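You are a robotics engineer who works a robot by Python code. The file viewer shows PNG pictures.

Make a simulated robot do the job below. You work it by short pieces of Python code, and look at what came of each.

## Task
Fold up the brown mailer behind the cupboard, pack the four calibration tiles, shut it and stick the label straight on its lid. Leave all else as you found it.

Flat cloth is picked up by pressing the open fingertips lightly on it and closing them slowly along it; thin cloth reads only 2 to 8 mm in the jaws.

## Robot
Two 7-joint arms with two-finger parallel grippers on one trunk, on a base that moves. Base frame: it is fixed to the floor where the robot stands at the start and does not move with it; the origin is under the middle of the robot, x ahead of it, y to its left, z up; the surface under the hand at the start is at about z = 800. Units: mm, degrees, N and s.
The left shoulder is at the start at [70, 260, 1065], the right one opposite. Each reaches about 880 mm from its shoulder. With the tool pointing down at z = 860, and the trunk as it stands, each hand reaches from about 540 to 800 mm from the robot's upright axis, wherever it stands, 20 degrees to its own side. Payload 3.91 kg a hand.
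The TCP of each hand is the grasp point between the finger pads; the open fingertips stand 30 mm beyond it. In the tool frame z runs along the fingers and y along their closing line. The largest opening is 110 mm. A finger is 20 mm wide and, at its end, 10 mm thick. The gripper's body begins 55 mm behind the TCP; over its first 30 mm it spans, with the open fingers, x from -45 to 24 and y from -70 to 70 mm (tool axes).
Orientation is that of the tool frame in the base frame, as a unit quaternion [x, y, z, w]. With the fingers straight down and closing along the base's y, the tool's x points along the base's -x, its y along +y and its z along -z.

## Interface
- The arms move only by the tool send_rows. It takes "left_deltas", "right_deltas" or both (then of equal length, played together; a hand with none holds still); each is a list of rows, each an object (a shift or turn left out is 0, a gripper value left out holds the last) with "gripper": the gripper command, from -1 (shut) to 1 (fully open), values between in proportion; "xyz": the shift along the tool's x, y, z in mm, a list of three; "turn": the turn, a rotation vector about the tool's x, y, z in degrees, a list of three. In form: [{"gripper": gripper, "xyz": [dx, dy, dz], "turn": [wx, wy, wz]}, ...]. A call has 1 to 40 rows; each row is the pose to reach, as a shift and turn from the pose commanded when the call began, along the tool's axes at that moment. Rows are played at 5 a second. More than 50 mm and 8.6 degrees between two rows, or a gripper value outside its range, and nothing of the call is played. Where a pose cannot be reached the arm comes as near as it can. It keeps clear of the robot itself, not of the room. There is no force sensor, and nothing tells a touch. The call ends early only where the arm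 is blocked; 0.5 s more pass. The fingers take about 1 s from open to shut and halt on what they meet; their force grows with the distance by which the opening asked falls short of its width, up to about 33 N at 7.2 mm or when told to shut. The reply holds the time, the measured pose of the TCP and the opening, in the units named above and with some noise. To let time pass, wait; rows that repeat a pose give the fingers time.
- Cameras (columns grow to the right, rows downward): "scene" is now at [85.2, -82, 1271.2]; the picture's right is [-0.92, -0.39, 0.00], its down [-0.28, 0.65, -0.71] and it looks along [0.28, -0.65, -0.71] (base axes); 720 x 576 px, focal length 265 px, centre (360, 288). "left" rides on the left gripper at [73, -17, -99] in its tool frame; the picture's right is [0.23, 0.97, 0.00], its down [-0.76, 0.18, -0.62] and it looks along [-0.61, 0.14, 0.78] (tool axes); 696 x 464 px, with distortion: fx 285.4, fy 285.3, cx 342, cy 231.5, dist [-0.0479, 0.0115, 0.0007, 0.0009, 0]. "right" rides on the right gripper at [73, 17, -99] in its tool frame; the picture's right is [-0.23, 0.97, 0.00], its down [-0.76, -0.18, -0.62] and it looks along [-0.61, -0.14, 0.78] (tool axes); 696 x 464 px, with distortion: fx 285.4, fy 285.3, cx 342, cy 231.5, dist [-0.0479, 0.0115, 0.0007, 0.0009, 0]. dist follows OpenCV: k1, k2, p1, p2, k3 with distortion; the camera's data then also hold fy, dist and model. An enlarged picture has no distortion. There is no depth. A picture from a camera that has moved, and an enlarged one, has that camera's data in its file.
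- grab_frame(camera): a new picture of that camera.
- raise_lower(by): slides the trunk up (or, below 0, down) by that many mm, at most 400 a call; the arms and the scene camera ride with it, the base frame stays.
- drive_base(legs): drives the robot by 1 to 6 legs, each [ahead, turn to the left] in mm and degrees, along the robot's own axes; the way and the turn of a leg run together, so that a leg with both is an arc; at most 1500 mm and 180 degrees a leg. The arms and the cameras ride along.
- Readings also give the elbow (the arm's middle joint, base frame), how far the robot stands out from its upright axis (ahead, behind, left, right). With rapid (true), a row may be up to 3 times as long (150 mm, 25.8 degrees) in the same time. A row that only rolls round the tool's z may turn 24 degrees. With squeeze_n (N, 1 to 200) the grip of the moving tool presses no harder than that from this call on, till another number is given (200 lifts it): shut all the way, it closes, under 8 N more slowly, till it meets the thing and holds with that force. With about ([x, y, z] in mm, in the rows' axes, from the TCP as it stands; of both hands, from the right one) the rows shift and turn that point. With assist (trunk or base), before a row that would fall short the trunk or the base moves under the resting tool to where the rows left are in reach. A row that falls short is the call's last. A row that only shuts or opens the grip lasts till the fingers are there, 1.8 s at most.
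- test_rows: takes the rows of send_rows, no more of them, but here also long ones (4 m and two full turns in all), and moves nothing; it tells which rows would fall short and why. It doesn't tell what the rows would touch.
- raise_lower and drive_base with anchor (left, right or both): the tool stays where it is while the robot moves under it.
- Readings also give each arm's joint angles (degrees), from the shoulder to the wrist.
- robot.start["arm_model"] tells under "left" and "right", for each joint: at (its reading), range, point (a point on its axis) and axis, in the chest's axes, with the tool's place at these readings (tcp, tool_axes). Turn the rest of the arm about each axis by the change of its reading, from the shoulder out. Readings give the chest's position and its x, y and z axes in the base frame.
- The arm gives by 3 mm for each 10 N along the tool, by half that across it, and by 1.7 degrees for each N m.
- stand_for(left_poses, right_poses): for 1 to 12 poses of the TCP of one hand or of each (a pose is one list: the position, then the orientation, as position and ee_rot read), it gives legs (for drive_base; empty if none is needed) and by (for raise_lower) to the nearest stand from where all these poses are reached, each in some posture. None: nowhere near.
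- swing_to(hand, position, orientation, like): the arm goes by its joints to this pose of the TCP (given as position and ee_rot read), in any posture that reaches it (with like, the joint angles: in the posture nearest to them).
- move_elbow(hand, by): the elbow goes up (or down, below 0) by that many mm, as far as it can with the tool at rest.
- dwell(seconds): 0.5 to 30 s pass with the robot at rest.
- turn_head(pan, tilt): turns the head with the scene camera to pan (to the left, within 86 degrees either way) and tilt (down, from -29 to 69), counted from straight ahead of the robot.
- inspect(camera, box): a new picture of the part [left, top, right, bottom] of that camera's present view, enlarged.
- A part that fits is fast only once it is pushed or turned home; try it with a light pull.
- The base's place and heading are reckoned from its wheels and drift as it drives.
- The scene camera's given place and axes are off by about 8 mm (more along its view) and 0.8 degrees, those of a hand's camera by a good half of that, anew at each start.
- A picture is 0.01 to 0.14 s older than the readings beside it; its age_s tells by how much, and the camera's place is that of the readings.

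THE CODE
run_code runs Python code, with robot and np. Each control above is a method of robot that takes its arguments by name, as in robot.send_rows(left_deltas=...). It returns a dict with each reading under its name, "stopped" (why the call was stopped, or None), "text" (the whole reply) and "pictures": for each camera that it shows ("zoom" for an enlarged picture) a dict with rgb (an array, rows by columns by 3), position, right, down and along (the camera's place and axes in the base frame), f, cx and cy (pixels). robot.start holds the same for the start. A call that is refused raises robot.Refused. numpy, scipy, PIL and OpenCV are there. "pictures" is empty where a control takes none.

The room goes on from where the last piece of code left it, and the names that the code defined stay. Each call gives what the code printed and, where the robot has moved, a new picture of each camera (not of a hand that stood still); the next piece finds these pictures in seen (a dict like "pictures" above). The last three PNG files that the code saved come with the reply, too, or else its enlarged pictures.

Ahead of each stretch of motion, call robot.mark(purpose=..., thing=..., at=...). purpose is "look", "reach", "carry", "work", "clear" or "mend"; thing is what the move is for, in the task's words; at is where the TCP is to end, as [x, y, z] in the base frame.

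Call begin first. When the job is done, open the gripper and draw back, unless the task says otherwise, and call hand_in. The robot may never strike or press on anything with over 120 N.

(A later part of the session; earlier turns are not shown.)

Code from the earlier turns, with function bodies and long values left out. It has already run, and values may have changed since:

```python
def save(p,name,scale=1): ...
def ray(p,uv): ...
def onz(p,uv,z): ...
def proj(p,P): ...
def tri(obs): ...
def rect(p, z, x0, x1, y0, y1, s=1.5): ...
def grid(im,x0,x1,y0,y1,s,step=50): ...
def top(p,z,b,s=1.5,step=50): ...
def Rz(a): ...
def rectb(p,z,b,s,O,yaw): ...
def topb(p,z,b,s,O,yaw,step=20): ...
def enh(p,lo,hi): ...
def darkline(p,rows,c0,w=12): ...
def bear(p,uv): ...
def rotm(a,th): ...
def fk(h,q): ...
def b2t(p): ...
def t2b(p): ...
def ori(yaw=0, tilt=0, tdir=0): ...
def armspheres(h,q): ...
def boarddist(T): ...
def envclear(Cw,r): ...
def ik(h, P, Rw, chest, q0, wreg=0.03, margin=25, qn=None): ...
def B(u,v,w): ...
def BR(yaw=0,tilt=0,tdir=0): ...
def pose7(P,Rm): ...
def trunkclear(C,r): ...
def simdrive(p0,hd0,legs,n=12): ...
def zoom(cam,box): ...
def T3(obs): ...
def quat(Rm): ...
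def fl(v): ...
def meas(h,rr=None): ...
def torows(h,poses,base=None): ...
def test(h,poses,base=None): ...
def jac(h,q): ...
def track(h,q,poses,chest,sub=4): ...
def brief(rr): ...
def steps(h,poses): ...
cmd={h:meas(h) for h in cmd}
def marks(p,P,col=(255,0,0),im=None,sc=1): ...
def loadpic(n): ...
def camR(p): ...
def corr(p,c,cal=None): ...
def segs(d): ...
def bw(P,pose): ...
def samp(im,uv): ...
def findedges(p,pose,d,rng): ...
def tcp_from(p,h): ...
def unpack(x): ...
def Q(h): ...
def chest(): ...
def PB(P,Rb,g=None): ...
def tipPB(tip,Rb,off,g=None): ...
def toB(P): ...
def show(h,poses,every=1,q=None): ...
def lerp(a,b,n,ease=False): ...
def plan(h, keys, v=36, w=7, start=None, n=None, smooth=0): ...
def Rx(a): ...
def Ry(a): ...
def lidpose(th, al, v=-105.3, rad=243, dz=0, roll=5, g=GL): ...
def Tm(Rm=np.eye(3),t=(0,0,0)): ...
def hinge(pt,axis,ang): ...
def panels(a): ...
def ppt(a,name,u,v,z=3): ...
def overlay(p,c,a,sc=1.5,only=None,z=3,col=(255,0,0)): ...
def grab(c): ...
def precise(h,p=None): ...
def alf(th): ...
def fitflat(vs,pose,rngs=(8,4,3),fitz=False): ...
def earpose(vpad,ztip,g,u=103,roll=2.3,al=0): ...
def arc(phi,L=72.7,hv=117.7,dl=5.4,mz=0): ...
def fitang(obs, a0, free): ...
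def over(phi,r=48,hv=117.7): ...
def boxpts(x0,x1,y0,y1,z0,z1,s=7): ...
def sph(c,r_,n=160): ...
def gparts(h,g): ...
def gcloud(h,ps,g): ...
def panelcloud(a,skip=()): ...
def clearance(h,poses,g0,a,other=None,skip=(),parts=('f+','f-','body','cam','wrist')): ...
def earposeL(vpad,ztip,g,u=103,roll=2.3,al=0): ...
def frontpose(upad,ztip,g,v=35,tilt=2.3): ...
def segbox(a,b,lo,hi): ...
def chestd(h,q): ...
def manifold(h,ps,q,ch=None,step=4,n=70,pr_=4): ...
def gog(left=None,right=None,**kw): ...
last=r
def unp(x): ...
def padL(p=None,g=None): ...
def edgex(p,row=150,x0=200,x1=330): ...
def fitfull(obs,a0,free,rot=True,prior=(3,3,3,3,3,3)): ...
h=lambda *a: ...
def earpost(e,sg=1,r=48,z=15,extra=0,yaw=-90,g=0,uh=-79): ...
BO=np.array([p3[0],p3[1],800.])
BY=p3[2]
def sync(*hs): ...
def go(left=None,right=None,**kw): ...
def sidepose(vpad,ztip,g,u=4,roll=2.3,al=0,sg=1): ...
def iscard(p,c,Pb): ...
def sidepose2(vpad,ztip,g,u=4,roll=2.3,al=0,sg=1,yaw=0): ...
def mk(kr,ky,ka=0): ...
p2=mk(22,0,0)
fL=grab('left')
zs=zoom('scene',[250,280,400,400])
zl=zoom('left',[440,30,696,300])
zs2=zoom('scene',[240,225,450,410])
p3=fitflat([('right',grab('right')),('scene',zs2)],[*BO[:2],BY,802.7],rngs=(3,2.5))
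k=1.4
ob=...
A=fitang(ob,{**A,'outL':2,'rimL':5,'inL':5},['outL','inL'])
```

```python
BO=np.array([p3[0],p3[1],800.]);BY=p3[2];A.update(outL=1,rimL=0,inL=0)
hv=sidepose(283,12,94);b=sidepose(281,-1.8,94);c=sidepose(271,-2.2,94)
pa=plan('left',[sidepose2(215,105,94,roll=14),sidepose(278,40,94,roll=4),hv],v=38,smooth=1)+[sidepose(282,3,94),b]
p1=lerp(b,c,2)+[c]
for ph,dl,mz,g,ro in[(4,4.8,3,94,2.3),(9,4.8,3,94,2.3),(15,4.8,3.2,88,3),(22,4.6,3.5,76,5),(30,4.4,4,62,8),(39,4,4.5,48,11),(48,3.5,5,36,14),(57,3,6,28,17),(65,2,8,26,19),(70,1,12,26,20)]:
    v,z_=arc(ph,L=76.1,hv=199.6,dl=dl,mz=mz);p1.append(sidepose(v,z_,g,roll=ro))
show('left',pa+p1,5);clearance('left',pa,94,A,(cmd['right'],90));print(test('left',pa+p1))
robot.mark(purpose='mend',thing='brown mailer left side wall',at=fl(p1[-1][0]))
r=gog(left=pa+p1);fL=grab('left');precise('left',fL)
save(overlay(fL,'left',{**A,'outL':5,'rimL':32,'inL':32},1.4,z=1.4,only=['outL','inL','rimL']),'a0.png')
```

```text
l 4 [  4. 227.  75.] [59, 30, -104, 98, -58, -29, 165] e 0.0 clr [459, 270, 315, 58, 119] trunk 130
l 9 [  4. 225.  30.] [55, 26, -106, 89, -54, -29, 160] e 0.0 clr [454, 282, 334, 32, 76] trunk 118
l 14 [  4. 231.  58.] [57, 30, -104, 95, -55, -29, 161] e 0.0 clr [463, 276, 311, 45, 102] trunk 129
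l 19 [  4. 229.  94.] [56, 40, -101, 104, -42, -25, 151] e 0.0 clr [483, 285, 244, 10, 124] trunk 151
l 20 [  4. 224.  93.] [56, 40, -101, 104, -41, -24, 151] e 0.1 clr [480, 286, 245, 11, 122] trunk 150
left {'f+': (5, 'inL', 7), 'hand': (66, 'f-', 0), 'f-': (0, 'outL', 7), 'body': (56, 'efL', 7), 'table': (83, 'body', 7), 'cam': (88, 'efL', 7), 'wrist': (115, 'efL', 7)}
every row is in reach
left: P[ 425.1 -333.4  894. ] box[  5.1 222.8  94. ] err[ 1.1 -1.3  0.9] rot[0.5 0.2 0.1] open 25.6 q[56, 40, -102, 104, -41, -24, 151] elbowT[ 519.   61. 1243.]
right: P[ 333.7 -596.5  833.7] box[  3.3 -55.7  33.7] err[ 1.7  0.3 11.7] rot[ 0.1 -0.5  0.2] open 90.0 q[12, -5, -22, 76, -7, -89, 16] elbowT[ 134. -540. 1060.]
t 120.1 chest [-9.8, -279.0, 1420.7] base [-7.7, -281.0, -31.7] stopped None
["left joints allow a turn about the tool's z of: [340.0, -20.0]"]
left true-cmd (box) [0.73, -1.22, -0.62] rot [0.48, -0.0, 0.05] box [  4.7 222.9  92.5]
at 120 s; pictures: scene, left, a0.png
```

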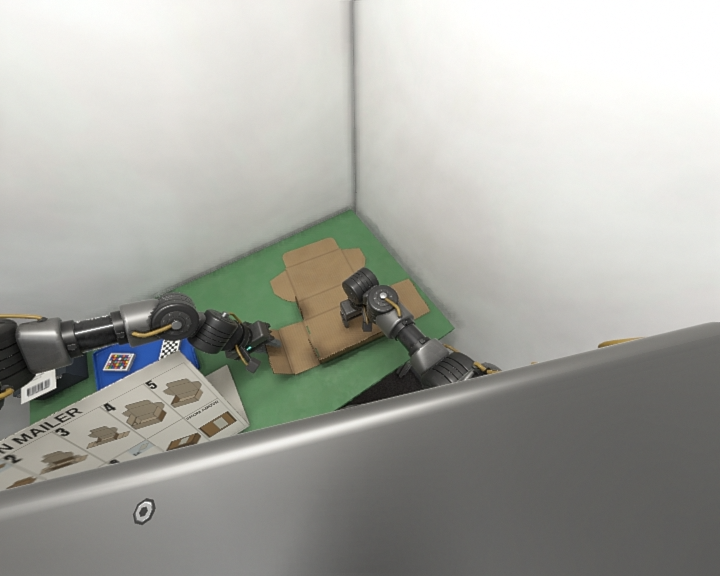

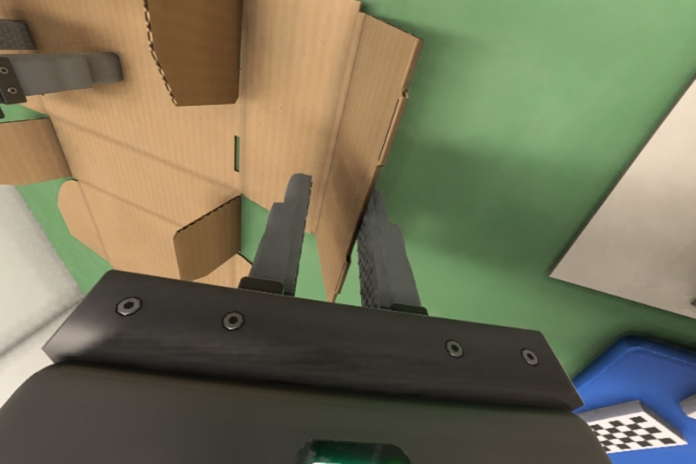

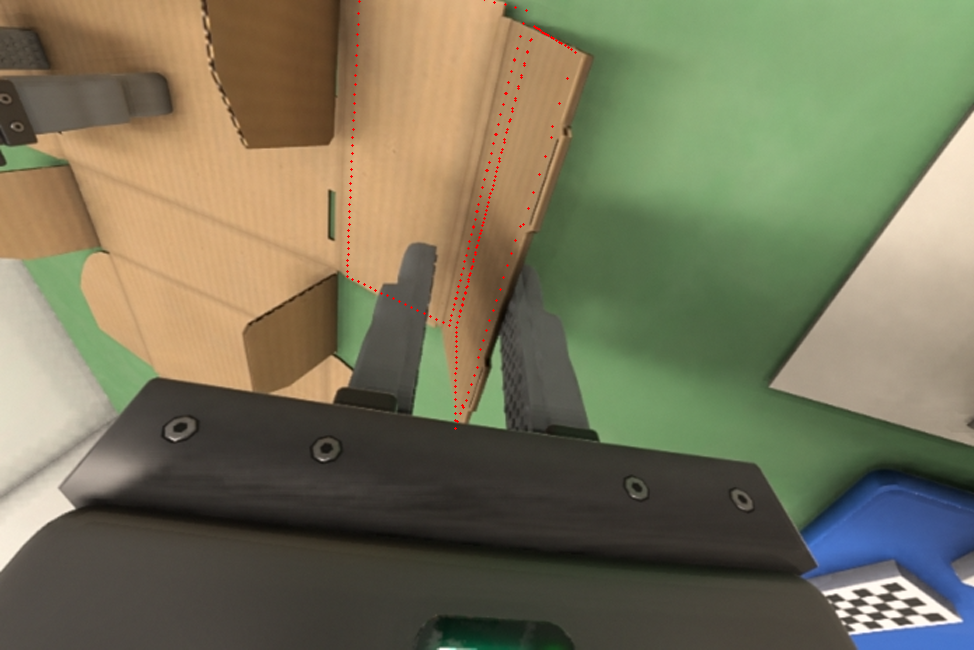

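```python
zs2=zoom('scene',[240,225,450,410])
p3=fitflat([('right',grab('right')),('scene',zs2),('left',fL)],[*BO[:2],BY,802.7],rngs=(9,6,3));print(BO,BY);BO=np.array([p3[0],p3[1],800.]);BY=p3[2]
zs=zoom('scene',[235,290,355,386]);save(zs,'a1.png',1.4)
ob=[('left',fL,'inL',-71,275.7,1.4,np.array((422,40))),('left',fL,'inL',71,275.7,1.4,np.array((333,302))),('left',fL,'rimL',-74,196.3,2.7,np.array((359,12))),('left',fL,'outL',78,196.3,2.7,np.array((310,233)))]
A=fitang(ob,{**A,'outL':2,'rimL':30,'inL':30},['outL','inL'])
print(ppt(A,'inL',0,275.7,1.4),ppt(A,'rimL',0,199.6,1.4),toB(cmd['left'][0]))
save(overlay(fL,'left',A,1.4,z=2.7,only=['outL','inL','rimL','slot','eb']),'a0.png')
```

```text
fit [347.46, -548.34, -18.55, 802.7] [20, 82, 3] 0.85
[ 348.6 -542.7  800. ] -18.776497825985366
{'outL': 6.8, 'inL': 23.5} res [-0.   0.6 -0.3  2.3  0.5  0.2  2.6 -1.2]
[  0.  237.3  77.5] [  0.  198.5  12.2] [  4.1 229.8  93.1]
at 120 s; pictures: a1.png, a0.png
```

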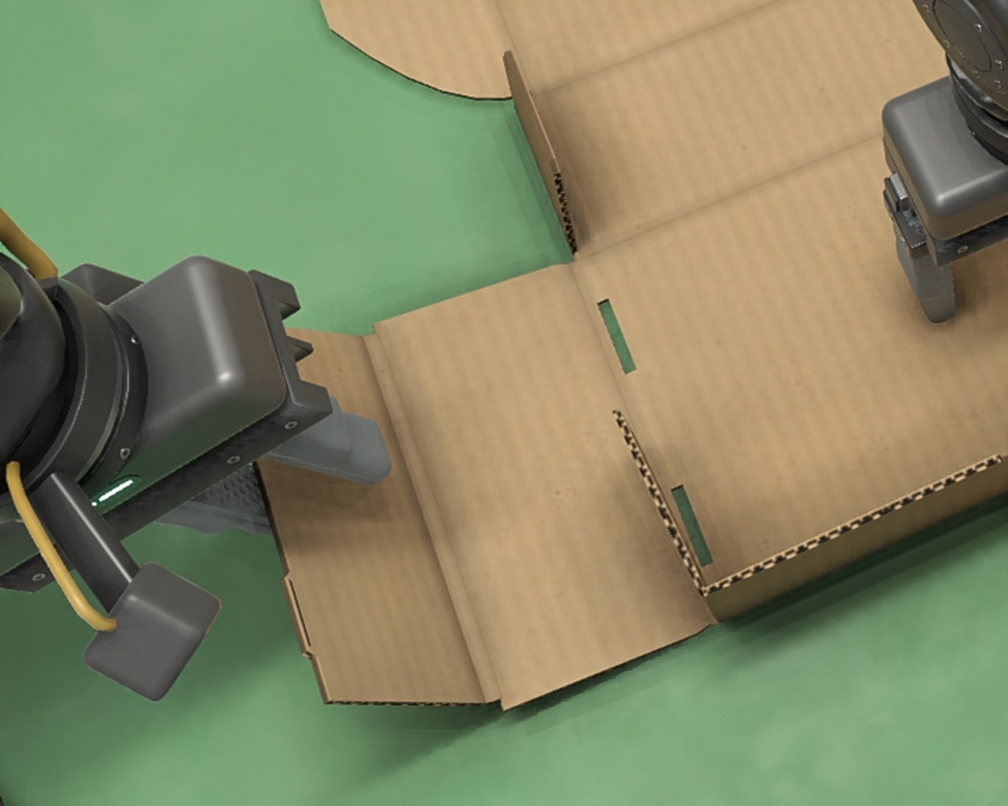

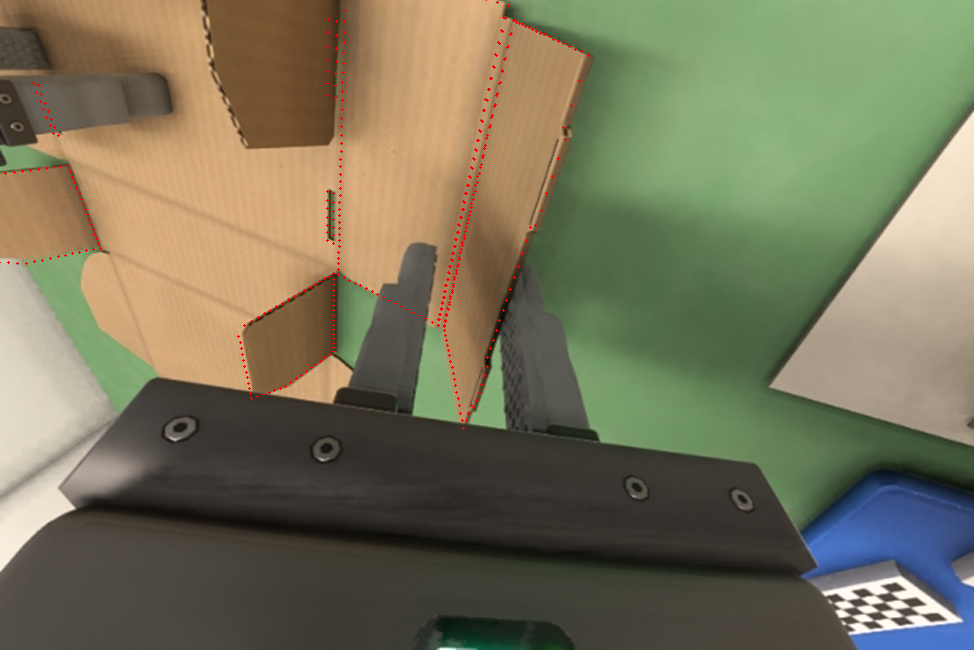

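```python
def flappose(th0,roll,g,r=58,u=4,sg=1,Lo=78.3):
    c,s=np.cos(np.radians(th0)),np.sin(np.radians(th0));d=np.array([np.sin(np.radians(roll)),np.cos(np.radians(roll))])
    p=np.array([121+Lo*c,1.4+Lo*s])+r*d
    return PB((u,sg*p[0],p[1]),Rx(-sg*roll)@ori(0),g)
g1=flappose(8.5,17,24)
pg=lerp((*cmd['left'],26),g1,3)+[flappose(8.5,17,0)]
pl=[flappose(t,np.interp(t,[8,85],[17,13]),0,Lo=np.interp(t,[8,85],[77.7,78.6])) for t in(12,18,26,35,45,55,65,75,84)]
show('left',pg+pl,3);print(test('left',pg+pl))
robot.mark(purpose='reach',thing='brown mailer left side wall',at=fl(g1[0]))
r=gog(left=pg,squeeze_n=200,quiet=True);print('opening',r['left_opening']);precise('left')
assert 0.3<r['left_opening']<5
robot.mark(purpose='work',thing='brown mailer left side wall',at=fl(pl[-1][0]))
r=gog(left=pl);fL=grab('left');precise('left',fL);precise('right')
zs=zoom('scene',[250,280,400,400]);save(overlay(zs,'scene',{**A,'outL':84,'rimL':-3,'inL':-4},1.4,z=1.4,only=['outL','inL','ef','front']),'a1.png')
```

```text
l 2 [  4. 215.  68.] [55, 35, -102, 99, -42, -26, 152] e 0.0 clr [461, 284, 275, 22, 100] trunk 139
l 5 [  4. 211.  81.] [56, 35, -102, 101, -45, -27, 155] e 0.0 clr [456, 279, 278, 35, 114] trunk 139
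l 8 [  4. 191. 113.] [60, 32, -101, 104, -52, -28, 163] e 0.0 clr [434, 266, 300, 67, 147] trunk 136
l 11 [  4. 155. 134.] [63, 26, -100, 104, -58, -27, 172] e 0.0 clr [395, 257, 344, 110, 169] trunk 126
l 12 [  4. 142. 136.] [61, 24, -95, 102, -63, -29, 172] e 0.0 clr [382, 263, 353, 96, 172] trunk 120
every row is in reach
opening 2.4
left true-cmd (box) [0.83, 2.47, 0.63] rot [0.5, -0.01, 0.28] box [  4.8 217.9  69.1]
left: P[ 397.6 -415.2  938.6] box[  5.2 142.2 138.6] err[ 1.2 -0.1  2.5] rot[ 0.1 -0.   0. ] open 2.0 q[62, 24, -98, 103, -62, -28, 173] elbowT[ 544.  -50. 1252.]
right: P[ 333.7 -596.5  833.7] box[  2.3 -50.   33.7] err[ 1.7  0.3 11.7] rot[ 0.1 -0.5  0.2] open 90.0 q[12, -5, -22, 77, -7, -89, 16] elbowT[ 138. -543. 1058.]
t 123.7 chest [-9.5, -280.0, 1420.5] base [-7.7, -281.0, -31.7] stopped None
["left joints allow a turn about the tool's z of: [360.0, 0.0]"]
left true-cmd (box) [1.21, -0.91, 1.48] rot [0.09, -0.03, 0.04] box [  5.2 141.4 137.5]
right true-cmd (box) [1.17, -1.62, 10.85] rot [-0.09, -0.41, 0.23] box [  1.7 -51.9  32.8]
at 124 s; pictures: scene, left, a1.png
```

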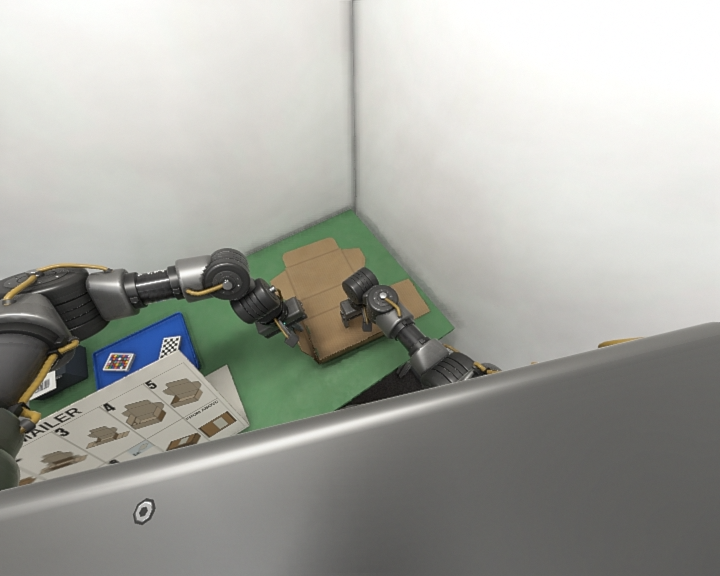

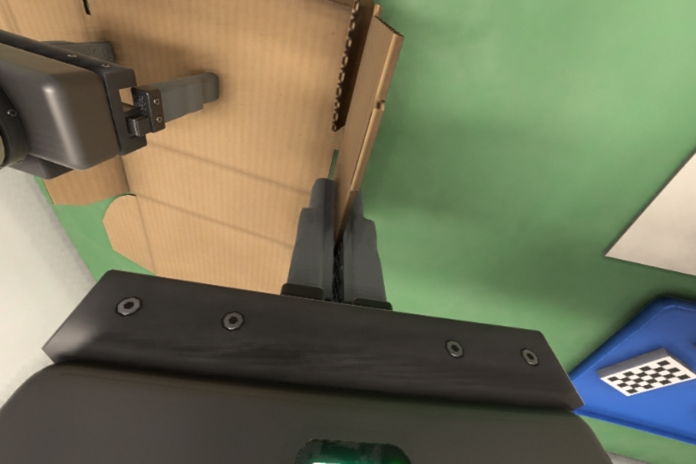

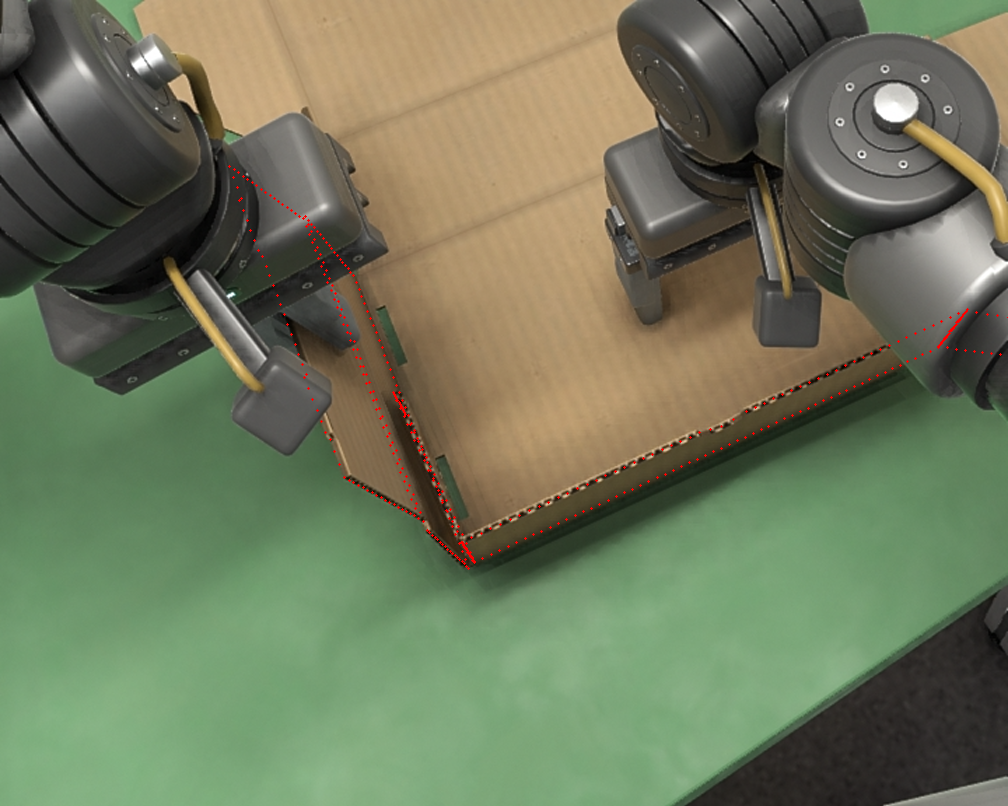

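```python
def backpose(th,al,g,v=117.7,hq=56,dq=58,up=19,sg=1,eps=0):
    c,s=np.cos(np.radians(th)),np.sin(np.radians(th));Qp=np.array([76.5+hq*c-dq*s,sg*v,1.4+hq*s+dq*c])
    Rb=Ry(-th)@Rx(-sg*eps)@Ry(th)@ori(0,al,0);Qp[1]+=sg*dq*np.sin(np.radians(eps))
    return tipPB(Qp,Rb,(0,0,up),g)
rel=[flappose(t,ro,0) for t,ro in((75,14),(65,15),(56,16))]
rel2=[flappose(52,16,34)]
a=flappose(52,16,34);hvE=backpose(0,0,40,eps=2,up=19+34)
mv=plan('left',[PB((45,184,124),Rx(-14)@ori(0),34),PB((95,172,126),Rx(-10)@ori(0),40),PB((128,130,120),Rx(-4)@ori(0),40),hvE],start=a,v=30,smooth=1)
dn=lerp(hvE,backpose(0,0,40,eps=2),2)
ths=[2,6,12,20,29,38,47,56,65,74,81,86]
for al1,eps in[(8,2),(0,2),(0,5),(8,6)]:
    up=[backpose(t,np.interp(t,[0,20,86],[0,12,al1]),0,eps=eps) for t in ths]
    tr=track('left',Q('left'),rel+rel2+mv+dn+up,chest());print(al1,eps,test('left',rel+rel2+mv+dn+up)[:150],'J5',min(t[0][4] for t in tr).round(),'J7',max(t[0][6] for t in tr).round(),'env',min(t[2].min() for t in tr).round(),tr[-1][0].round(),tr[-len(ths)-1][0].round())
```

```text
8 2 every row is in reach J5 -70.0 J7 172.0 env 66.0 [ 58.  11. -99.  85. -70. -38. 172.] [  65.    6. -103.   55.  -61.  -11.  151.]
0 2 every row is in reach J5 -67.0 J7 170.0 env 72.0 [  61.   10. -103.   80.  -67.  -25.  169.] [  65.    6. -103.   55.  -61.  -11.  151.]
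0 5 every row is in reach J5 -67.0 J7 170.0 env 72.0 [  62.   10. -103.   81.  -67.  -24.  167.] [  65.    6. -103.   55.  -61.  -11.  151.]
8 6 every row is in reach J5 -65.0 J7 170.0 env 72.0 [  61.   11. -105.   87.  -65.  -35.  170.] [  65.    6. -103.   55.  -61.  -11.  151.]
at 124 s; pictures: scene
```

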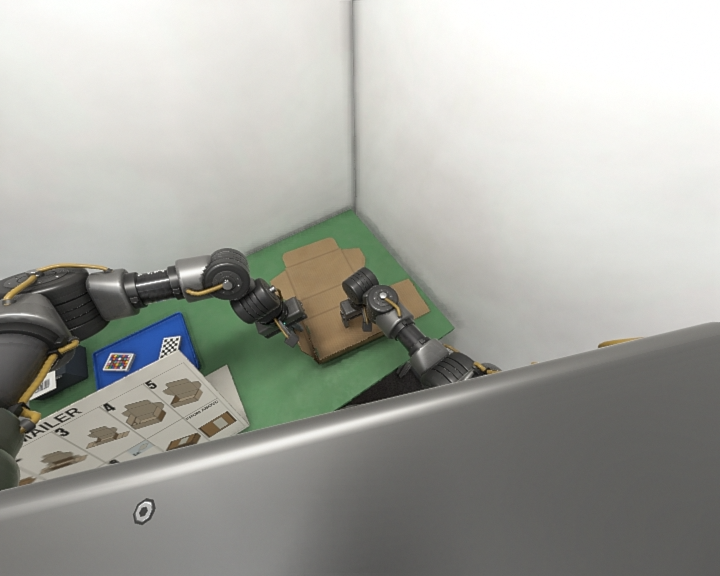

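```python
robot.mark(purpose='clear',thing='brown mailer left side wall',at=fl(a[0]))
r=gog(left=rel+[flappose(50,16,30),flappose(49,16,34)],quiet=True)
mv=plan('left',[PB((45,192,118),Rx(-14)@ori(0),34),PB((98,180,122),Rx(-10)@ori(0),40),PB((128,130,120),Rx(-4)@ori(0),40),hvE],v=30,smooth=1)
show('left',mv+dn,4)
robot.mark(purpose='reach',thing='brown mailer left back ear',at=fl(dn[-1][0]))
r=gog(left=mv+dn);fL=grab('left');precise('left',fL)
zs2=zoom('scene',[240,225,450,410])
p3=fitflat([('right',grab('right')),('scene',zs2),('left',fL)],[*BO[:2],BY,802.7],rngs=(5,3));print(BO,BY);BO=np.array([p3[0],p3[1],800.]);BY=p3[2]
A.update(outL=42,rimL=8,inL=8)
zs=zoom('scene',[250,280,400,400]);save(overlay(zs,'scene',A,1.4,z=1.4,only=['outL','inL','ef','front']),'a1.png');save(overlay(fL,'left',A,1.4,z=1.4,only=['outL','inL','eb','back']),'a0.png')
```

```text
l 3 [104. 165. 121.] [66, 22, -97, 81, -61, -17, 157] e 0.0 clr [385, 224, 372, 123, 162] trunk 121
l 7 [132. 120.  78.] [65, 6, -102, 55, -62, -11, 151] e 0.0 clr [327, 213, 417, 110, 125] trunk 88
left: P[ 512.3 -477.5  878.1] box[133.7 119.6  78.1] err[ 1.2 -0.8 -0.3] rot[0.2 0.2 0.1] open 39.7 q[64, 6, -101, 53, -62, -11, 149] elbowT[ 526. -164. 1252.]
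right: P[ 333.7 -596.5  833.7] box[  2.3 -50.   33.7] err[ 1.7  0.3 11.7] rot[ 0.1 -0.5  0.2] open 90.1 q[12, -5, -22, 76, -7, -89, 17] elbowT[ 135. -542. 1058.]
t 127.1 chest [-9.7, -280.8, 1420.2] base [-7.7, -281.0, -31.7] stopped None
["left joints allow a turn about the tool's z of: [350.0, -160.0]"]
left true-cmd (box) [0.66, -1.42, 0.91] rot [0.26, 0.02, 0.11] box [133.2 119.   79.3]
fit [347.29, -548.35, -18.49, 802.7] [20, 64, 11] 0.68
[ 347.5 -548.3  800. ] -18.545356435190165
at 127 s; pictures: scene, left, a1.png, a0.png
```

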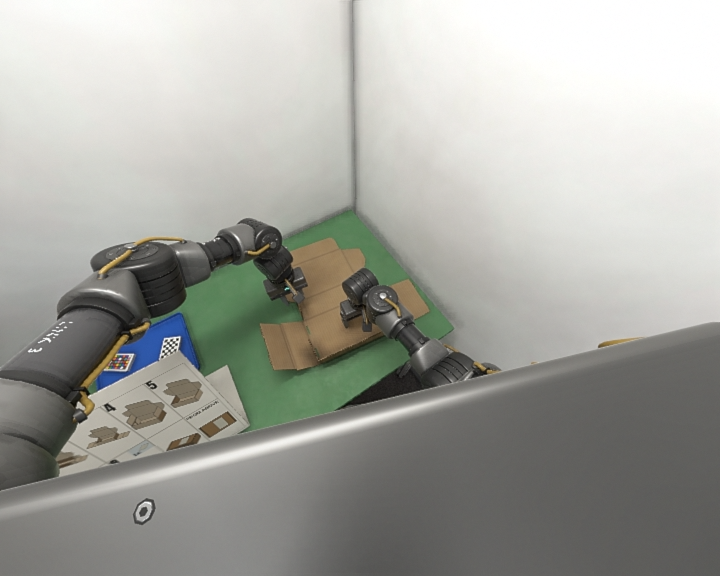

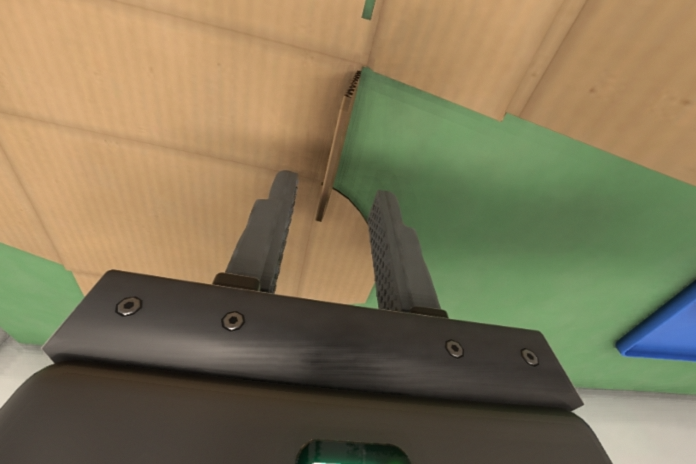

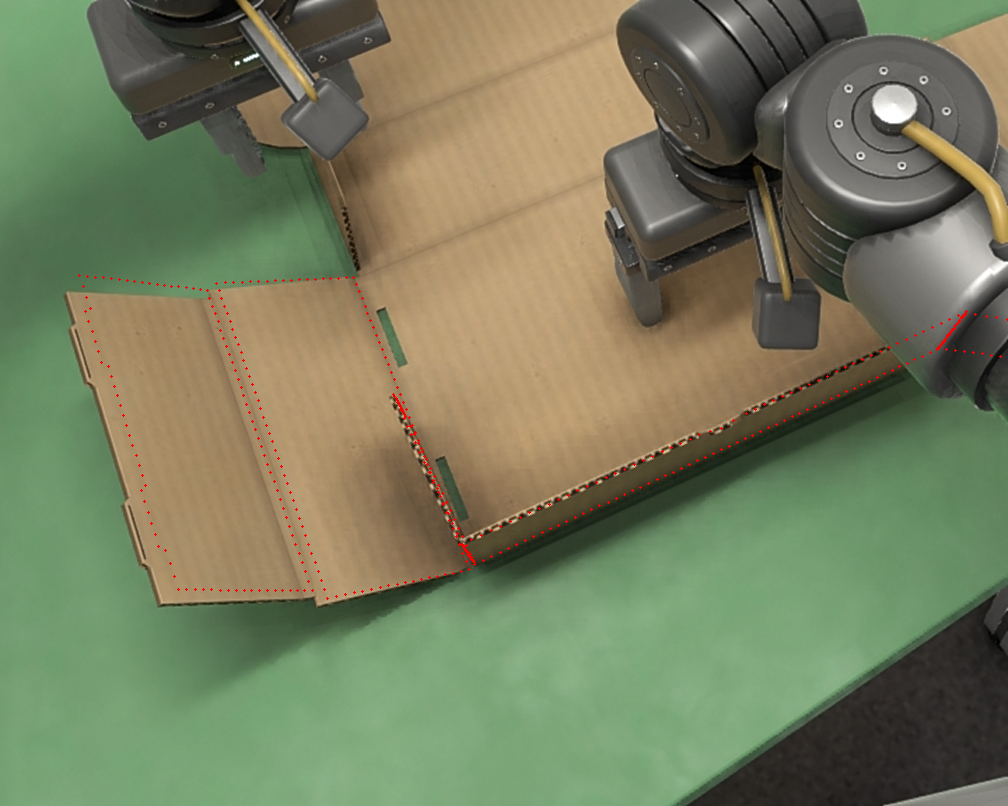

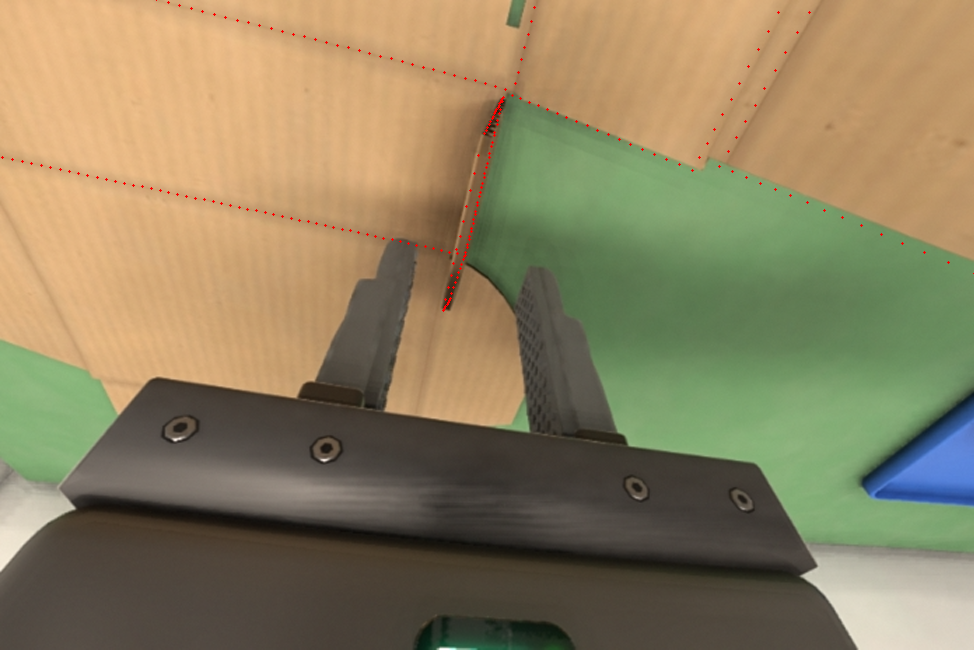

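```python
import inspect as _i
print(A, BO, BY)
print(cmd)
p=grab('scene'); pl=grab('left'); pr=grab('right')
```

```text
{'ebR': 79, 'ebL': np.float64(95.66215396117741), 'front': np.float64(81.04728341611698), 'efL': np.float64(86.99380647222353), 'efR': np.float64(-31.485264862101033), 'outL': 42, 'rimL': 8, 'inL': 8} [ 347.3 -548.4  800. ] -18.49420111141539
{'left': (array([ 511.4, -476.3,  878.4]), array([[-0.9,  0.3, -0. ],
       [ 0.3,  0.9, -0. ],
       [ 0. , -0. , -1. ]])), 'right': (array([ 332. , -596.2,  822. ]), array([[-0.9,  0.3,  0. ],
       [ 0.3,  0.9,  0. ],
       [ 0. ,  0. , -1. ]]))}
at 127 s; pictures: none, as the robot has not moved
```

```python
save(p,'s.png',1.5); save(pl,'l.png',1.5); save(pr,'r.png',1.5)
import dis
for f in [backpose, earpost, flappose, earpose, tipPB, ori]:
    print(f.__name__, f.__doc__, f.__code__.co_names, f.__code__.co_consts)
```

```text
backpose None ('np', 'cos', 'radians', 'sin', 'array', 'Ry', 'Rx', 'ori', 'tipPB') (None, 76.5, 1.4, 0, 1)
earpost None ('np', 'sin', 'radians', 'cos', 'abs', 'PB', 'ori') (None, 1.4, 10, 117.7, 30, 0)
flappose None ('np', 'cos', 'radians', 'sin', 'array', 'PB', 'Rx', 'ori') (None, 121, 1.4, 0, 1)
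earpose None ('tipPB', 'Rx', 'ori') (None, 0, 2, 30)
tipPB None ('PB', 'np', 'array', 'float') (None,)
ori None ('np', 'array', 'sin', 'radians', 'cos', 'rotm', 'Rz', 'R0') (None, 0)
at 127 s; pictures: s.png, l.png, r.png
```

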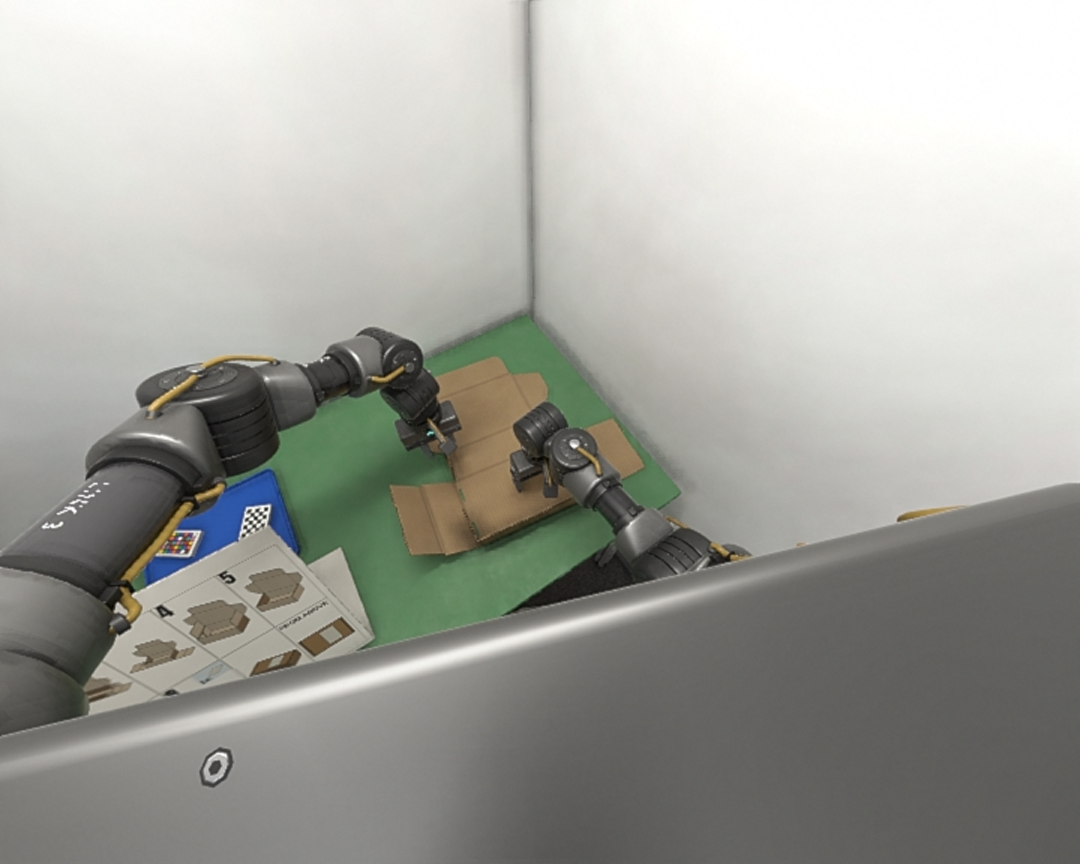

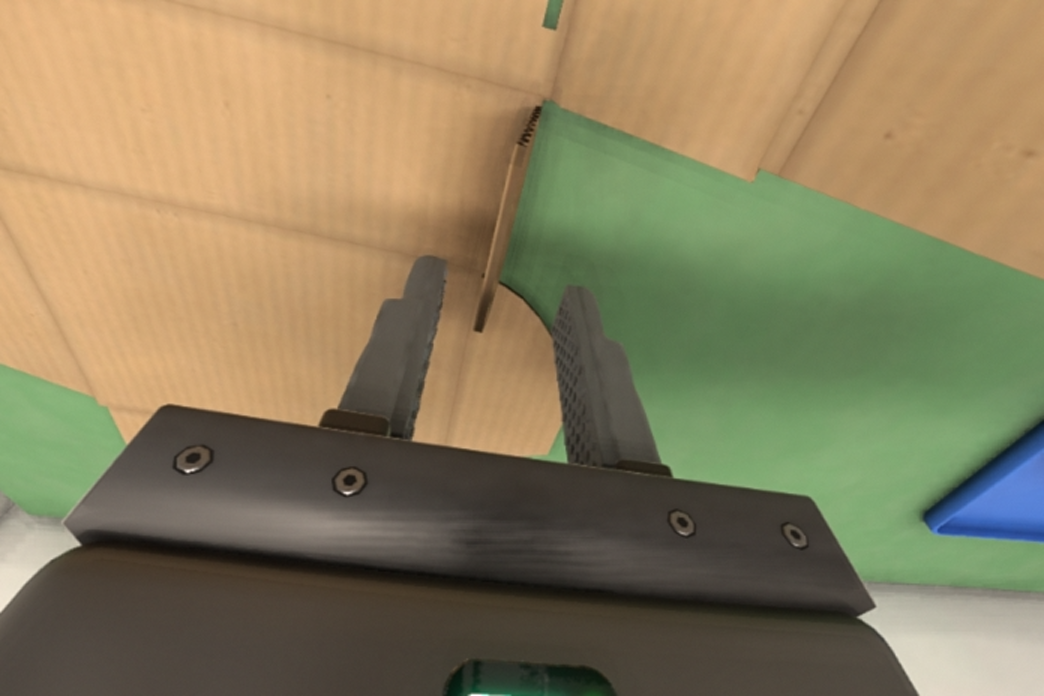

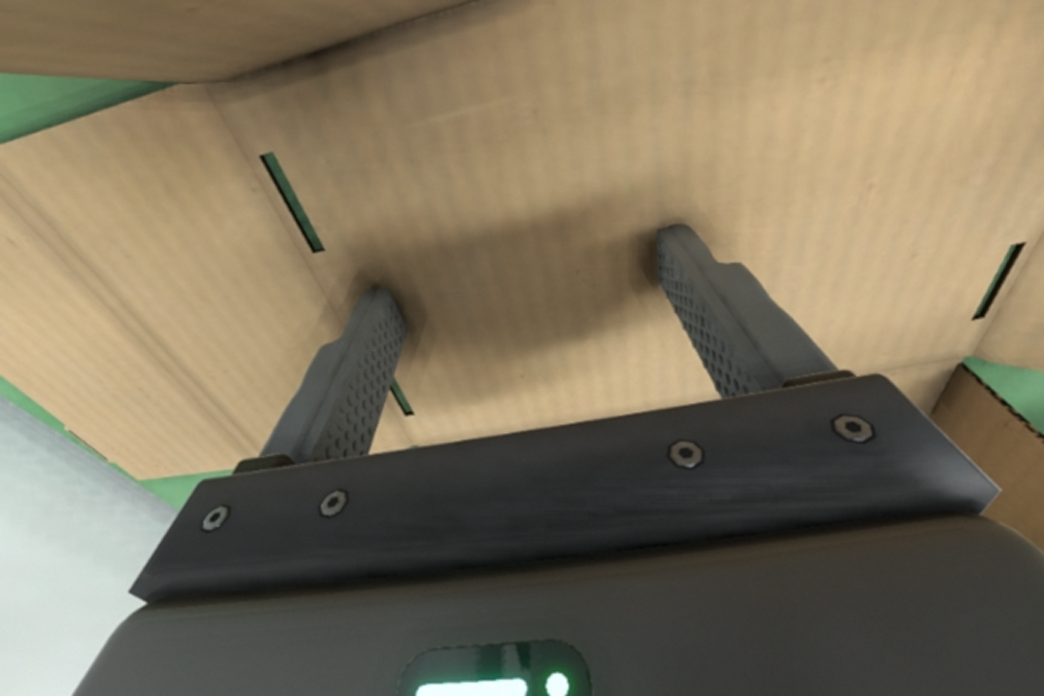

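```python
ths=[2,6,12,20,29,38,47,56,65,74,81,86]
als=[0,2,5,8,10,12,12,11,9,7,5,4]
Lp=[backpose(t,a,0,eps=2) for t,a in zip(ths,als)]
show('left',Lp)
print(test('left',Lp))
for t,a,q in zip(ths,als,Lp):
    tip=q[0]+q[1][:,2]*30
    print(t,a,toB(q[0]).round(1),toB(tip).round(1))
print(toB(cmd['right'][0]), last['right'] if 'right' in last else list(last.keys()))
dis.dis(clearance) if False else None
print(panels(A).keys())
```

```text
l 0 [130. 120.  80.] [64, 7, -101, 56, -62, -12, 151] e 0.0 clr [328, 214, 417, 107, 127] trunk 89
l 1 [125. 120.  84.] [64, 8, -100, 61, -62, -16, 153] e 0.0 clr [329, 223, 414, 106, 131] trunk 92
l 2 [118. 120.  89.] [64, 10, -101, 67, -62, -21, 157] e 0.0 clr [330, 238, 411, 105, 136] trunk 95
l 3 [107. 120.  94.] [64, 11, -101, 73, -62, -26, 161] e 0.0 clr [332, 255, 409, 104, 141] trunk 97
l 4 [ 94. 120.  98.] [64, 12, -101, 78, -63, -30, 164] e 0.0 clr [334, 266, 408, 102, 145] trunk 98
l 5 [ 81. 120. 100.] [64, 12, -102, 82, -64, -34, 168] e 0.0 clr [336, 267, 407, 99, 147] trunk 98
l 6 [ 68. 120. 100.] [63, 12, -102, 84, -66, -36, 170] e 0.0 clr [337, 268, 407, 97, 147] trunk 97
l 7 [ 56. 120.  99.] [63, 12, -102, 85, -67, -36, 171] e 0.0 clr [338, 270, 407, 93, 146] trunk 96
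l 8 [ 45. 120.  95.] [62, 11, -102, 85, -68, -35, 172] e 0.0 clr [338, 272, 408, 90, 143] trunk 95
l 9 [ 34. 120.  90.] [61, 11, -101, 85, -68, -33, 172] e 0.0 clr [339, 275, 408, 85, 138] trunk 93
l 10 [ 26. 120.  85.] [61, 11, -101, 84, -68, -32, 171] e 0.0 clr [339, 278, 409, 81, 133] trunk 91
l 11 [ 21. 120.  80.] [60, 10, -101, 83, -68, -31, 171] e 0.0 clr [339, 280, 409, 78, 129] trunk 90
every row is in reach
2 0 [130.4 120.4  80.3] [130.4 119.3  50.3]
6 2 [125.5 120.4  83.9] [126.5 119.3  53.9]
12 5 [117.6 120.4  88.7] [120.2 119.3  58.8]
20 8 [106.6 120.4  93.9] [110.8 119.3  64.2]
29 10 [ 94.1 120.4  98. ] [ 99.3 119.4  68.4]
38 12 [ 81.  120.3 100.2] [ 87.2 119.4  70.8]
47 12 [ 68.3 120.3 100.5] [ 74.6 119.4  71.2]
56 11 [ 56.1 120.2  98.9] [ 61.8 119.5  69.5]
65 9 [ 44.6 120.1  95.4] [ 49.3 119.5  65.8]
74 7 [ 33.9 120.   90.1] [ 37.5 119.6  60.3]
81 5 [ 26.3 119.9  84.7] [ 28.9 119.6  54.8]
86 4 [ 21.2 119.8  80.3] [ 23.3 119.7  50.3]
[  0.7 -50.2  22. ] ['stopped', 'text', 't', 'left_position', 'left_ee_rot', 'left_opening', 'left_joint angles', 'left_elbow', 'right_position', 'right_ee_rot', 'right_opening', 'right_joint angles', 'right_elbow', "left joints allow a turn about the tool's z of", 'trunk travel left (down, up)', 'robot x, y, heading', 'stands out', 'chest position', 'chest axes', 'head pan, tilt', 'pictures']
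Traceback (most recent call last):
  File "code88", line 11, in <module>
    print(panels(A).keys())
          ^^^^^^^^^^^^^^
AttributeError: 'tuple' object has no attribute 'keys'
at 127 s; pictures: scene
```

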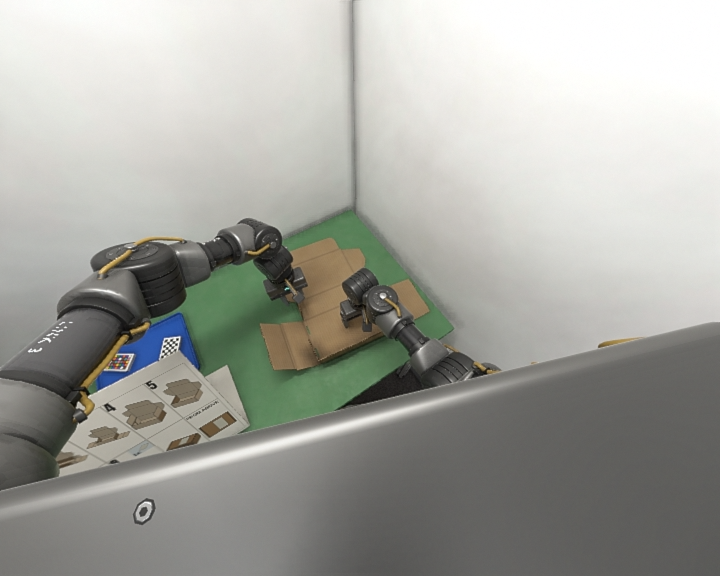

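```python
robot.mark(purpose='work',thing='back wall of the brown mailer',at=[float(x) for x in Lp[-1][0]])
P,R=cmd['right']
gog(left=[backpose(0,0,0,eps=2)],squeeze_n=16)
print(last['left_opening'])
if last['left_opening']<4:
    Rp=[(P+np.array([0,0,-3.]),R,90)]*5
    gog(left=Lp[:5],right=Rp)
    zoom('scene',[240,225,450,410])
```

```text
Traceback (most recent call last):
  File "code89", line 3, in <module>
    gog(left=[backpose(0,0,0,eps=2)],squeeze_n=16)
    ~~~^^^^^^^^^^^^^^^^^^^^^^^^^^^^^^^^^^^^^^^^^^^
  File "code56", line 6, in gog
    if ps: a[h+'_deltas']=torows(h,list(ps)+[ps[-1]]*(n-len(ps)))
                          ~~~~~~^^^^^^^^^^^^^^^^^^^^^^^^^^^^^^^^^
  File "code25", line 11, in torows
    row={'xyz':fl(R0_.T@(np.array(ps[0])-P0_)),'turn':fl(np.degrees(R.from_matrix(R0_.T@ps[1]).as_rotvec()))}
                                                                    ^^^^^^^^^^^^^
AttributeError: 'numpy.ndarray' object has no attribute 'from_matrix'
at 127 s; pictures: none, as the robot has not moved
```

```python
from scipy.spatial.transform import Rotation as R
Pr_,Rr_=cmd['right']
robot.mark(purpose='work',thing='back wall of the brown mailer',at=[float(x) for x in Lp[-1][0]])
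gog(left=[backpose(0,0,0,eps=2)],squeeze_n=16)
print(last['left_opening'])
if last['left_opening']<4:
    Rp=[(Pr_+np.array([0,0,-3.]),Rr_,90)]*5
    gog(left=Lp[:5],right=Rp)
    zoom('scene',[240,225,450,410])
```

```text
left: P[ 511.6 -475.8  880.1] box[132.8 120.9  80.1] err[0.3 0.5 1.7] rot[ 0.2 -0.2 -0. ] open 1.9 q[64, 6, -101, 54, -62, -12, 150] elbowT[ 527. -165. 1252.]
right: P[ 333.7 -596.4  833.7] box[  2.4 -49.9  33.7] err[ 1.7  0.3 11.7] rot[ 0.1 -0.5  0.2] open 90.1 q[12, -5, -22, 76, -7, -89, 17] elbowT[ 135. -542. 1058.]
t 129.0 chest [-10.1, -280.6, 1421.6] base [-7.7, -281.0, -31.7] stopped None
["left joints allow a turn about the tool's z of: [350.0, -160.0]"]
1.9
left: P[ 478.3 -464.3  897.6] box[ 97.6 121.3  97.6] err[ 3.5  0.9 -0.4] rot[ 0.3 -0.7  0.3] open 2.7 q[63, 12, -99, 76, -64, -32, 163] elbowT[ 534. -129. 1244.]
right: P[ 333.3 -595.9  831.5] box[  1.8 -49.5  31.5] err[ 1.2  0.7 12.5] rot[-0.1 -0.2  0.7] open 90.1 q[12, -5, -22, 76, -7, -89, 16] elbowT[ 138. -543. 1060.]
t 130.7 chest [-9.7, -280.3, 1421.5] base [-7.7, -281.0, -31.7] stopped None
["left joints allow a turn about the tool's z of: [360.0, -180.0]", "right joints allow a turn about the tool's z of: [70.0, -330.0]"]
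at 131 s; pictures: scene, left, 286_zoom.png
```

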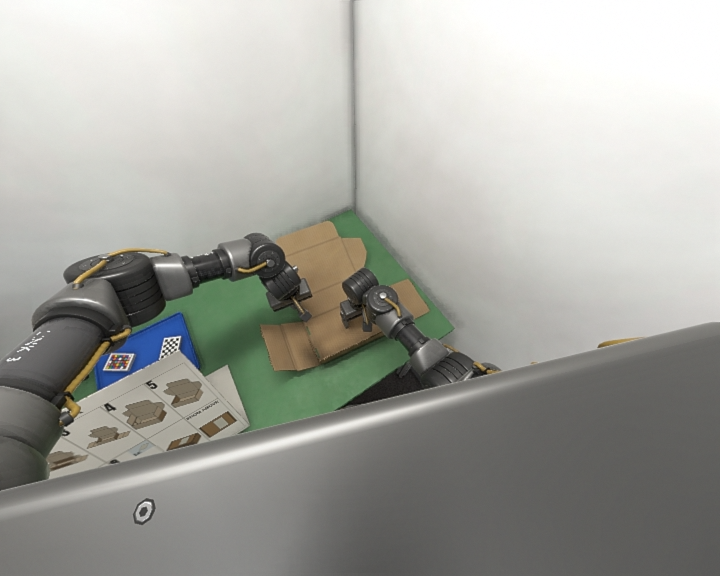

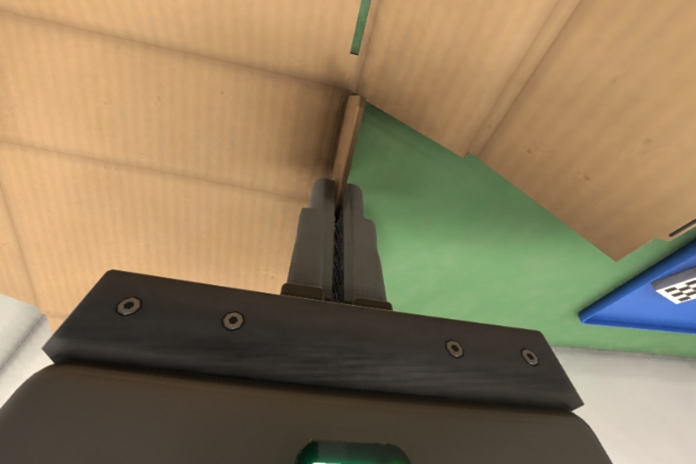

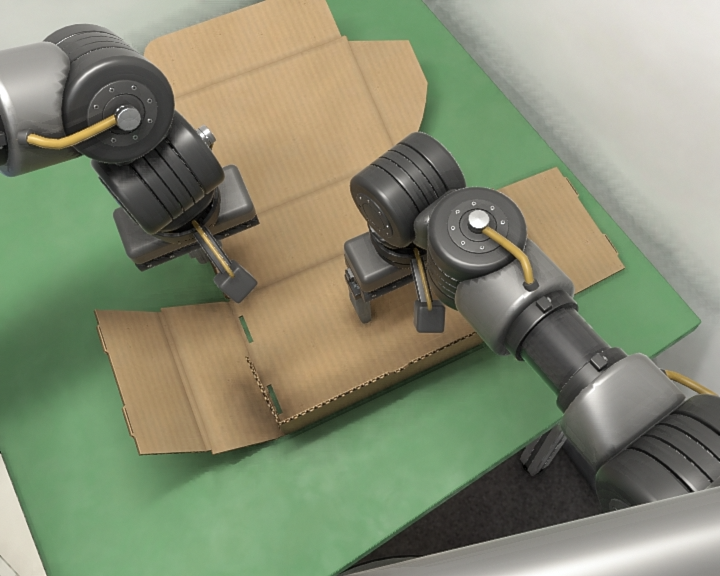

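```python
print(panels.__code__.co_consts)
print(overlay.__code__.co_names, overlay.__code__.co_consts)
pn=panels(A); print([type(x) for x in pn]); print(pn[0].keys() if hasattr(pn[0],'keys') else pn[0])
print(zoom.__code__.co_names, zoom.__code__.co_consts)
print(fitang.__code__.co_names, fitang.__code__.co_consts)
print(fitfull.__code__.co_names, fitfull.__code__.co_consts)
```

```text
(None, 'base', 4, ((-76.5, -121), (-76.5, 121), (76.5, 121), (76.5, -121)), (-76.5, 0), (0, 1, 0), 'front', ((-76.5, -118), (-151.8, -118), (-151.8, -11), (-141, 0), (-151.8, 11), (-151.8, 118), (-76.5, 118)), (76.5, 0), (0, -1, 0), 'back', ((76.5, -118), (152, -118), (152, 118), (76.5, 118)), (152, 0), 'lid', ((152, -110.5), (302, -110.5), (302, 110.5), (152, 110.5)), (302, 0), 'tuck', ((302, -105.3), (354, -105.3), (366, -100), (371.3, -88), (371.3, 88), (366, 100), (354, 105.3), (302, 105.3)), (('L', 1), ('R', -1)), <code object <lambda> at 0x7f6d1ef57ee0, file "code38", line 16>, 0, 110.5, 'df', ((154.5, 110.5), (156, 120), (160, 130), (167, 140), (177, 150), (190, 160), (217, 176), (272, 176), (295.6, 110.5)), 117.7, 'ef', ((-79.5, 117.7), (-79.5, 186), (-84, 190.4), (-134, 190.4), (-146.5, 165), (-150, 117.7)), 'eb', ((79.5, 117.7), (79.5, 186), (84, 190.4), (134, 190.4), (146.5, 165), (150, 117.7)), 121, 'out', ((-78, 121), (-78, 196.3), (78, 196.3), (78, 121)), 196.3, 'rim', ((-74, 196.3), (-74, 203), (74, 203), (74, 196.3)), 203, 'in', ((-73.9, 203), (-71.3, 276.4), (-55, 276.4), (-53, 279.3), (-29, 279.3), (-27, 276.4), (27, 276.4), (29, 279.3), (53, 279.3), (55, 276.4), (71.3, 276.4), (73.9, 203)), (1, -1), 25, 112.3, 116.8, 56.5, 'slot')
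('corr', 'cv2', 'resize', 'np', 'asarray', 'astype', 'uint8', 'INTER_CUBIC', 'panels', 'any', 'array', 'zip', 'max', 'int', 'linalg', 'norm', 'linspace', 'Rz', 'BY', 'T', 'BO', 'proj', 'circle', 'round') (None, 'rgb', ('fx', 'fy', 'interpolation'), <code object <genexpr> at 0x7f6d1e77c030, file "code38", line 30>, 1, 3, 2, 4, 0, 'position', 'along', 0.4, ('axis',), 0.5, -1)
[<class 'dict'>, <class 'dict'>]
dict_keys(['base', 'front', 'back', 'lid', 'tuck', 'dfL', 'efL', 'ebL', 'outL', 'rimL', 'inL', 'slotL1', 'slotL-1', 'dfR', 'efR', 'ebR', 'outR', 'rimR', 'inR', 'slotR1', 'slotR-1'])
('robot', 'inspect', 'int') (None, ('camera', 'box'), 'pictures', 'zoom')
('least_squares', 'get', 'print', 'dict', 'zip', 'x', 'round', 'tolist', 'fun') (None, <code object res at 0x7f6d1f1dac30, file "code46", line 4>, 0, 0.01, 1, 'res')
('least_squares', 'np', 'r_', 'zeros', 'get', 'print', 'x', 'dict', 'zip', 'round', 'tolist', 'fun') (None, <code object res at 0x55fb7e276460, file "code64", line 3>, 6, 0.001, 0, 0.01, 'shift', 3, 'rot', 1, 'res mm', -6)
at 131 s; pictures: none, as the robot has not moved
```

```python
A.update(back=29,ebL=88)
def ov(cam,a=None,box=None,only=None,sc=1.5,name=None,z=3):
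    a=A if a is None else a
    pp=zoom(cam,box) if box else grab(cam)
    im=overlay(pp,cam,a,sc=sc,only=only,z=z)
    from PIL import Image
    Image.fromarray(np.asarray(im).astype(np.uint8)).save(name or ('ov_'+cam+'.png'))
    return pp
pz=ov('scene',box=[240,205,450,390]); pl=ov('left'); pr=ov('right')
```

```text
at 131 s; pictures: ov_scene.png, ov_left.png, ov_right.png
```

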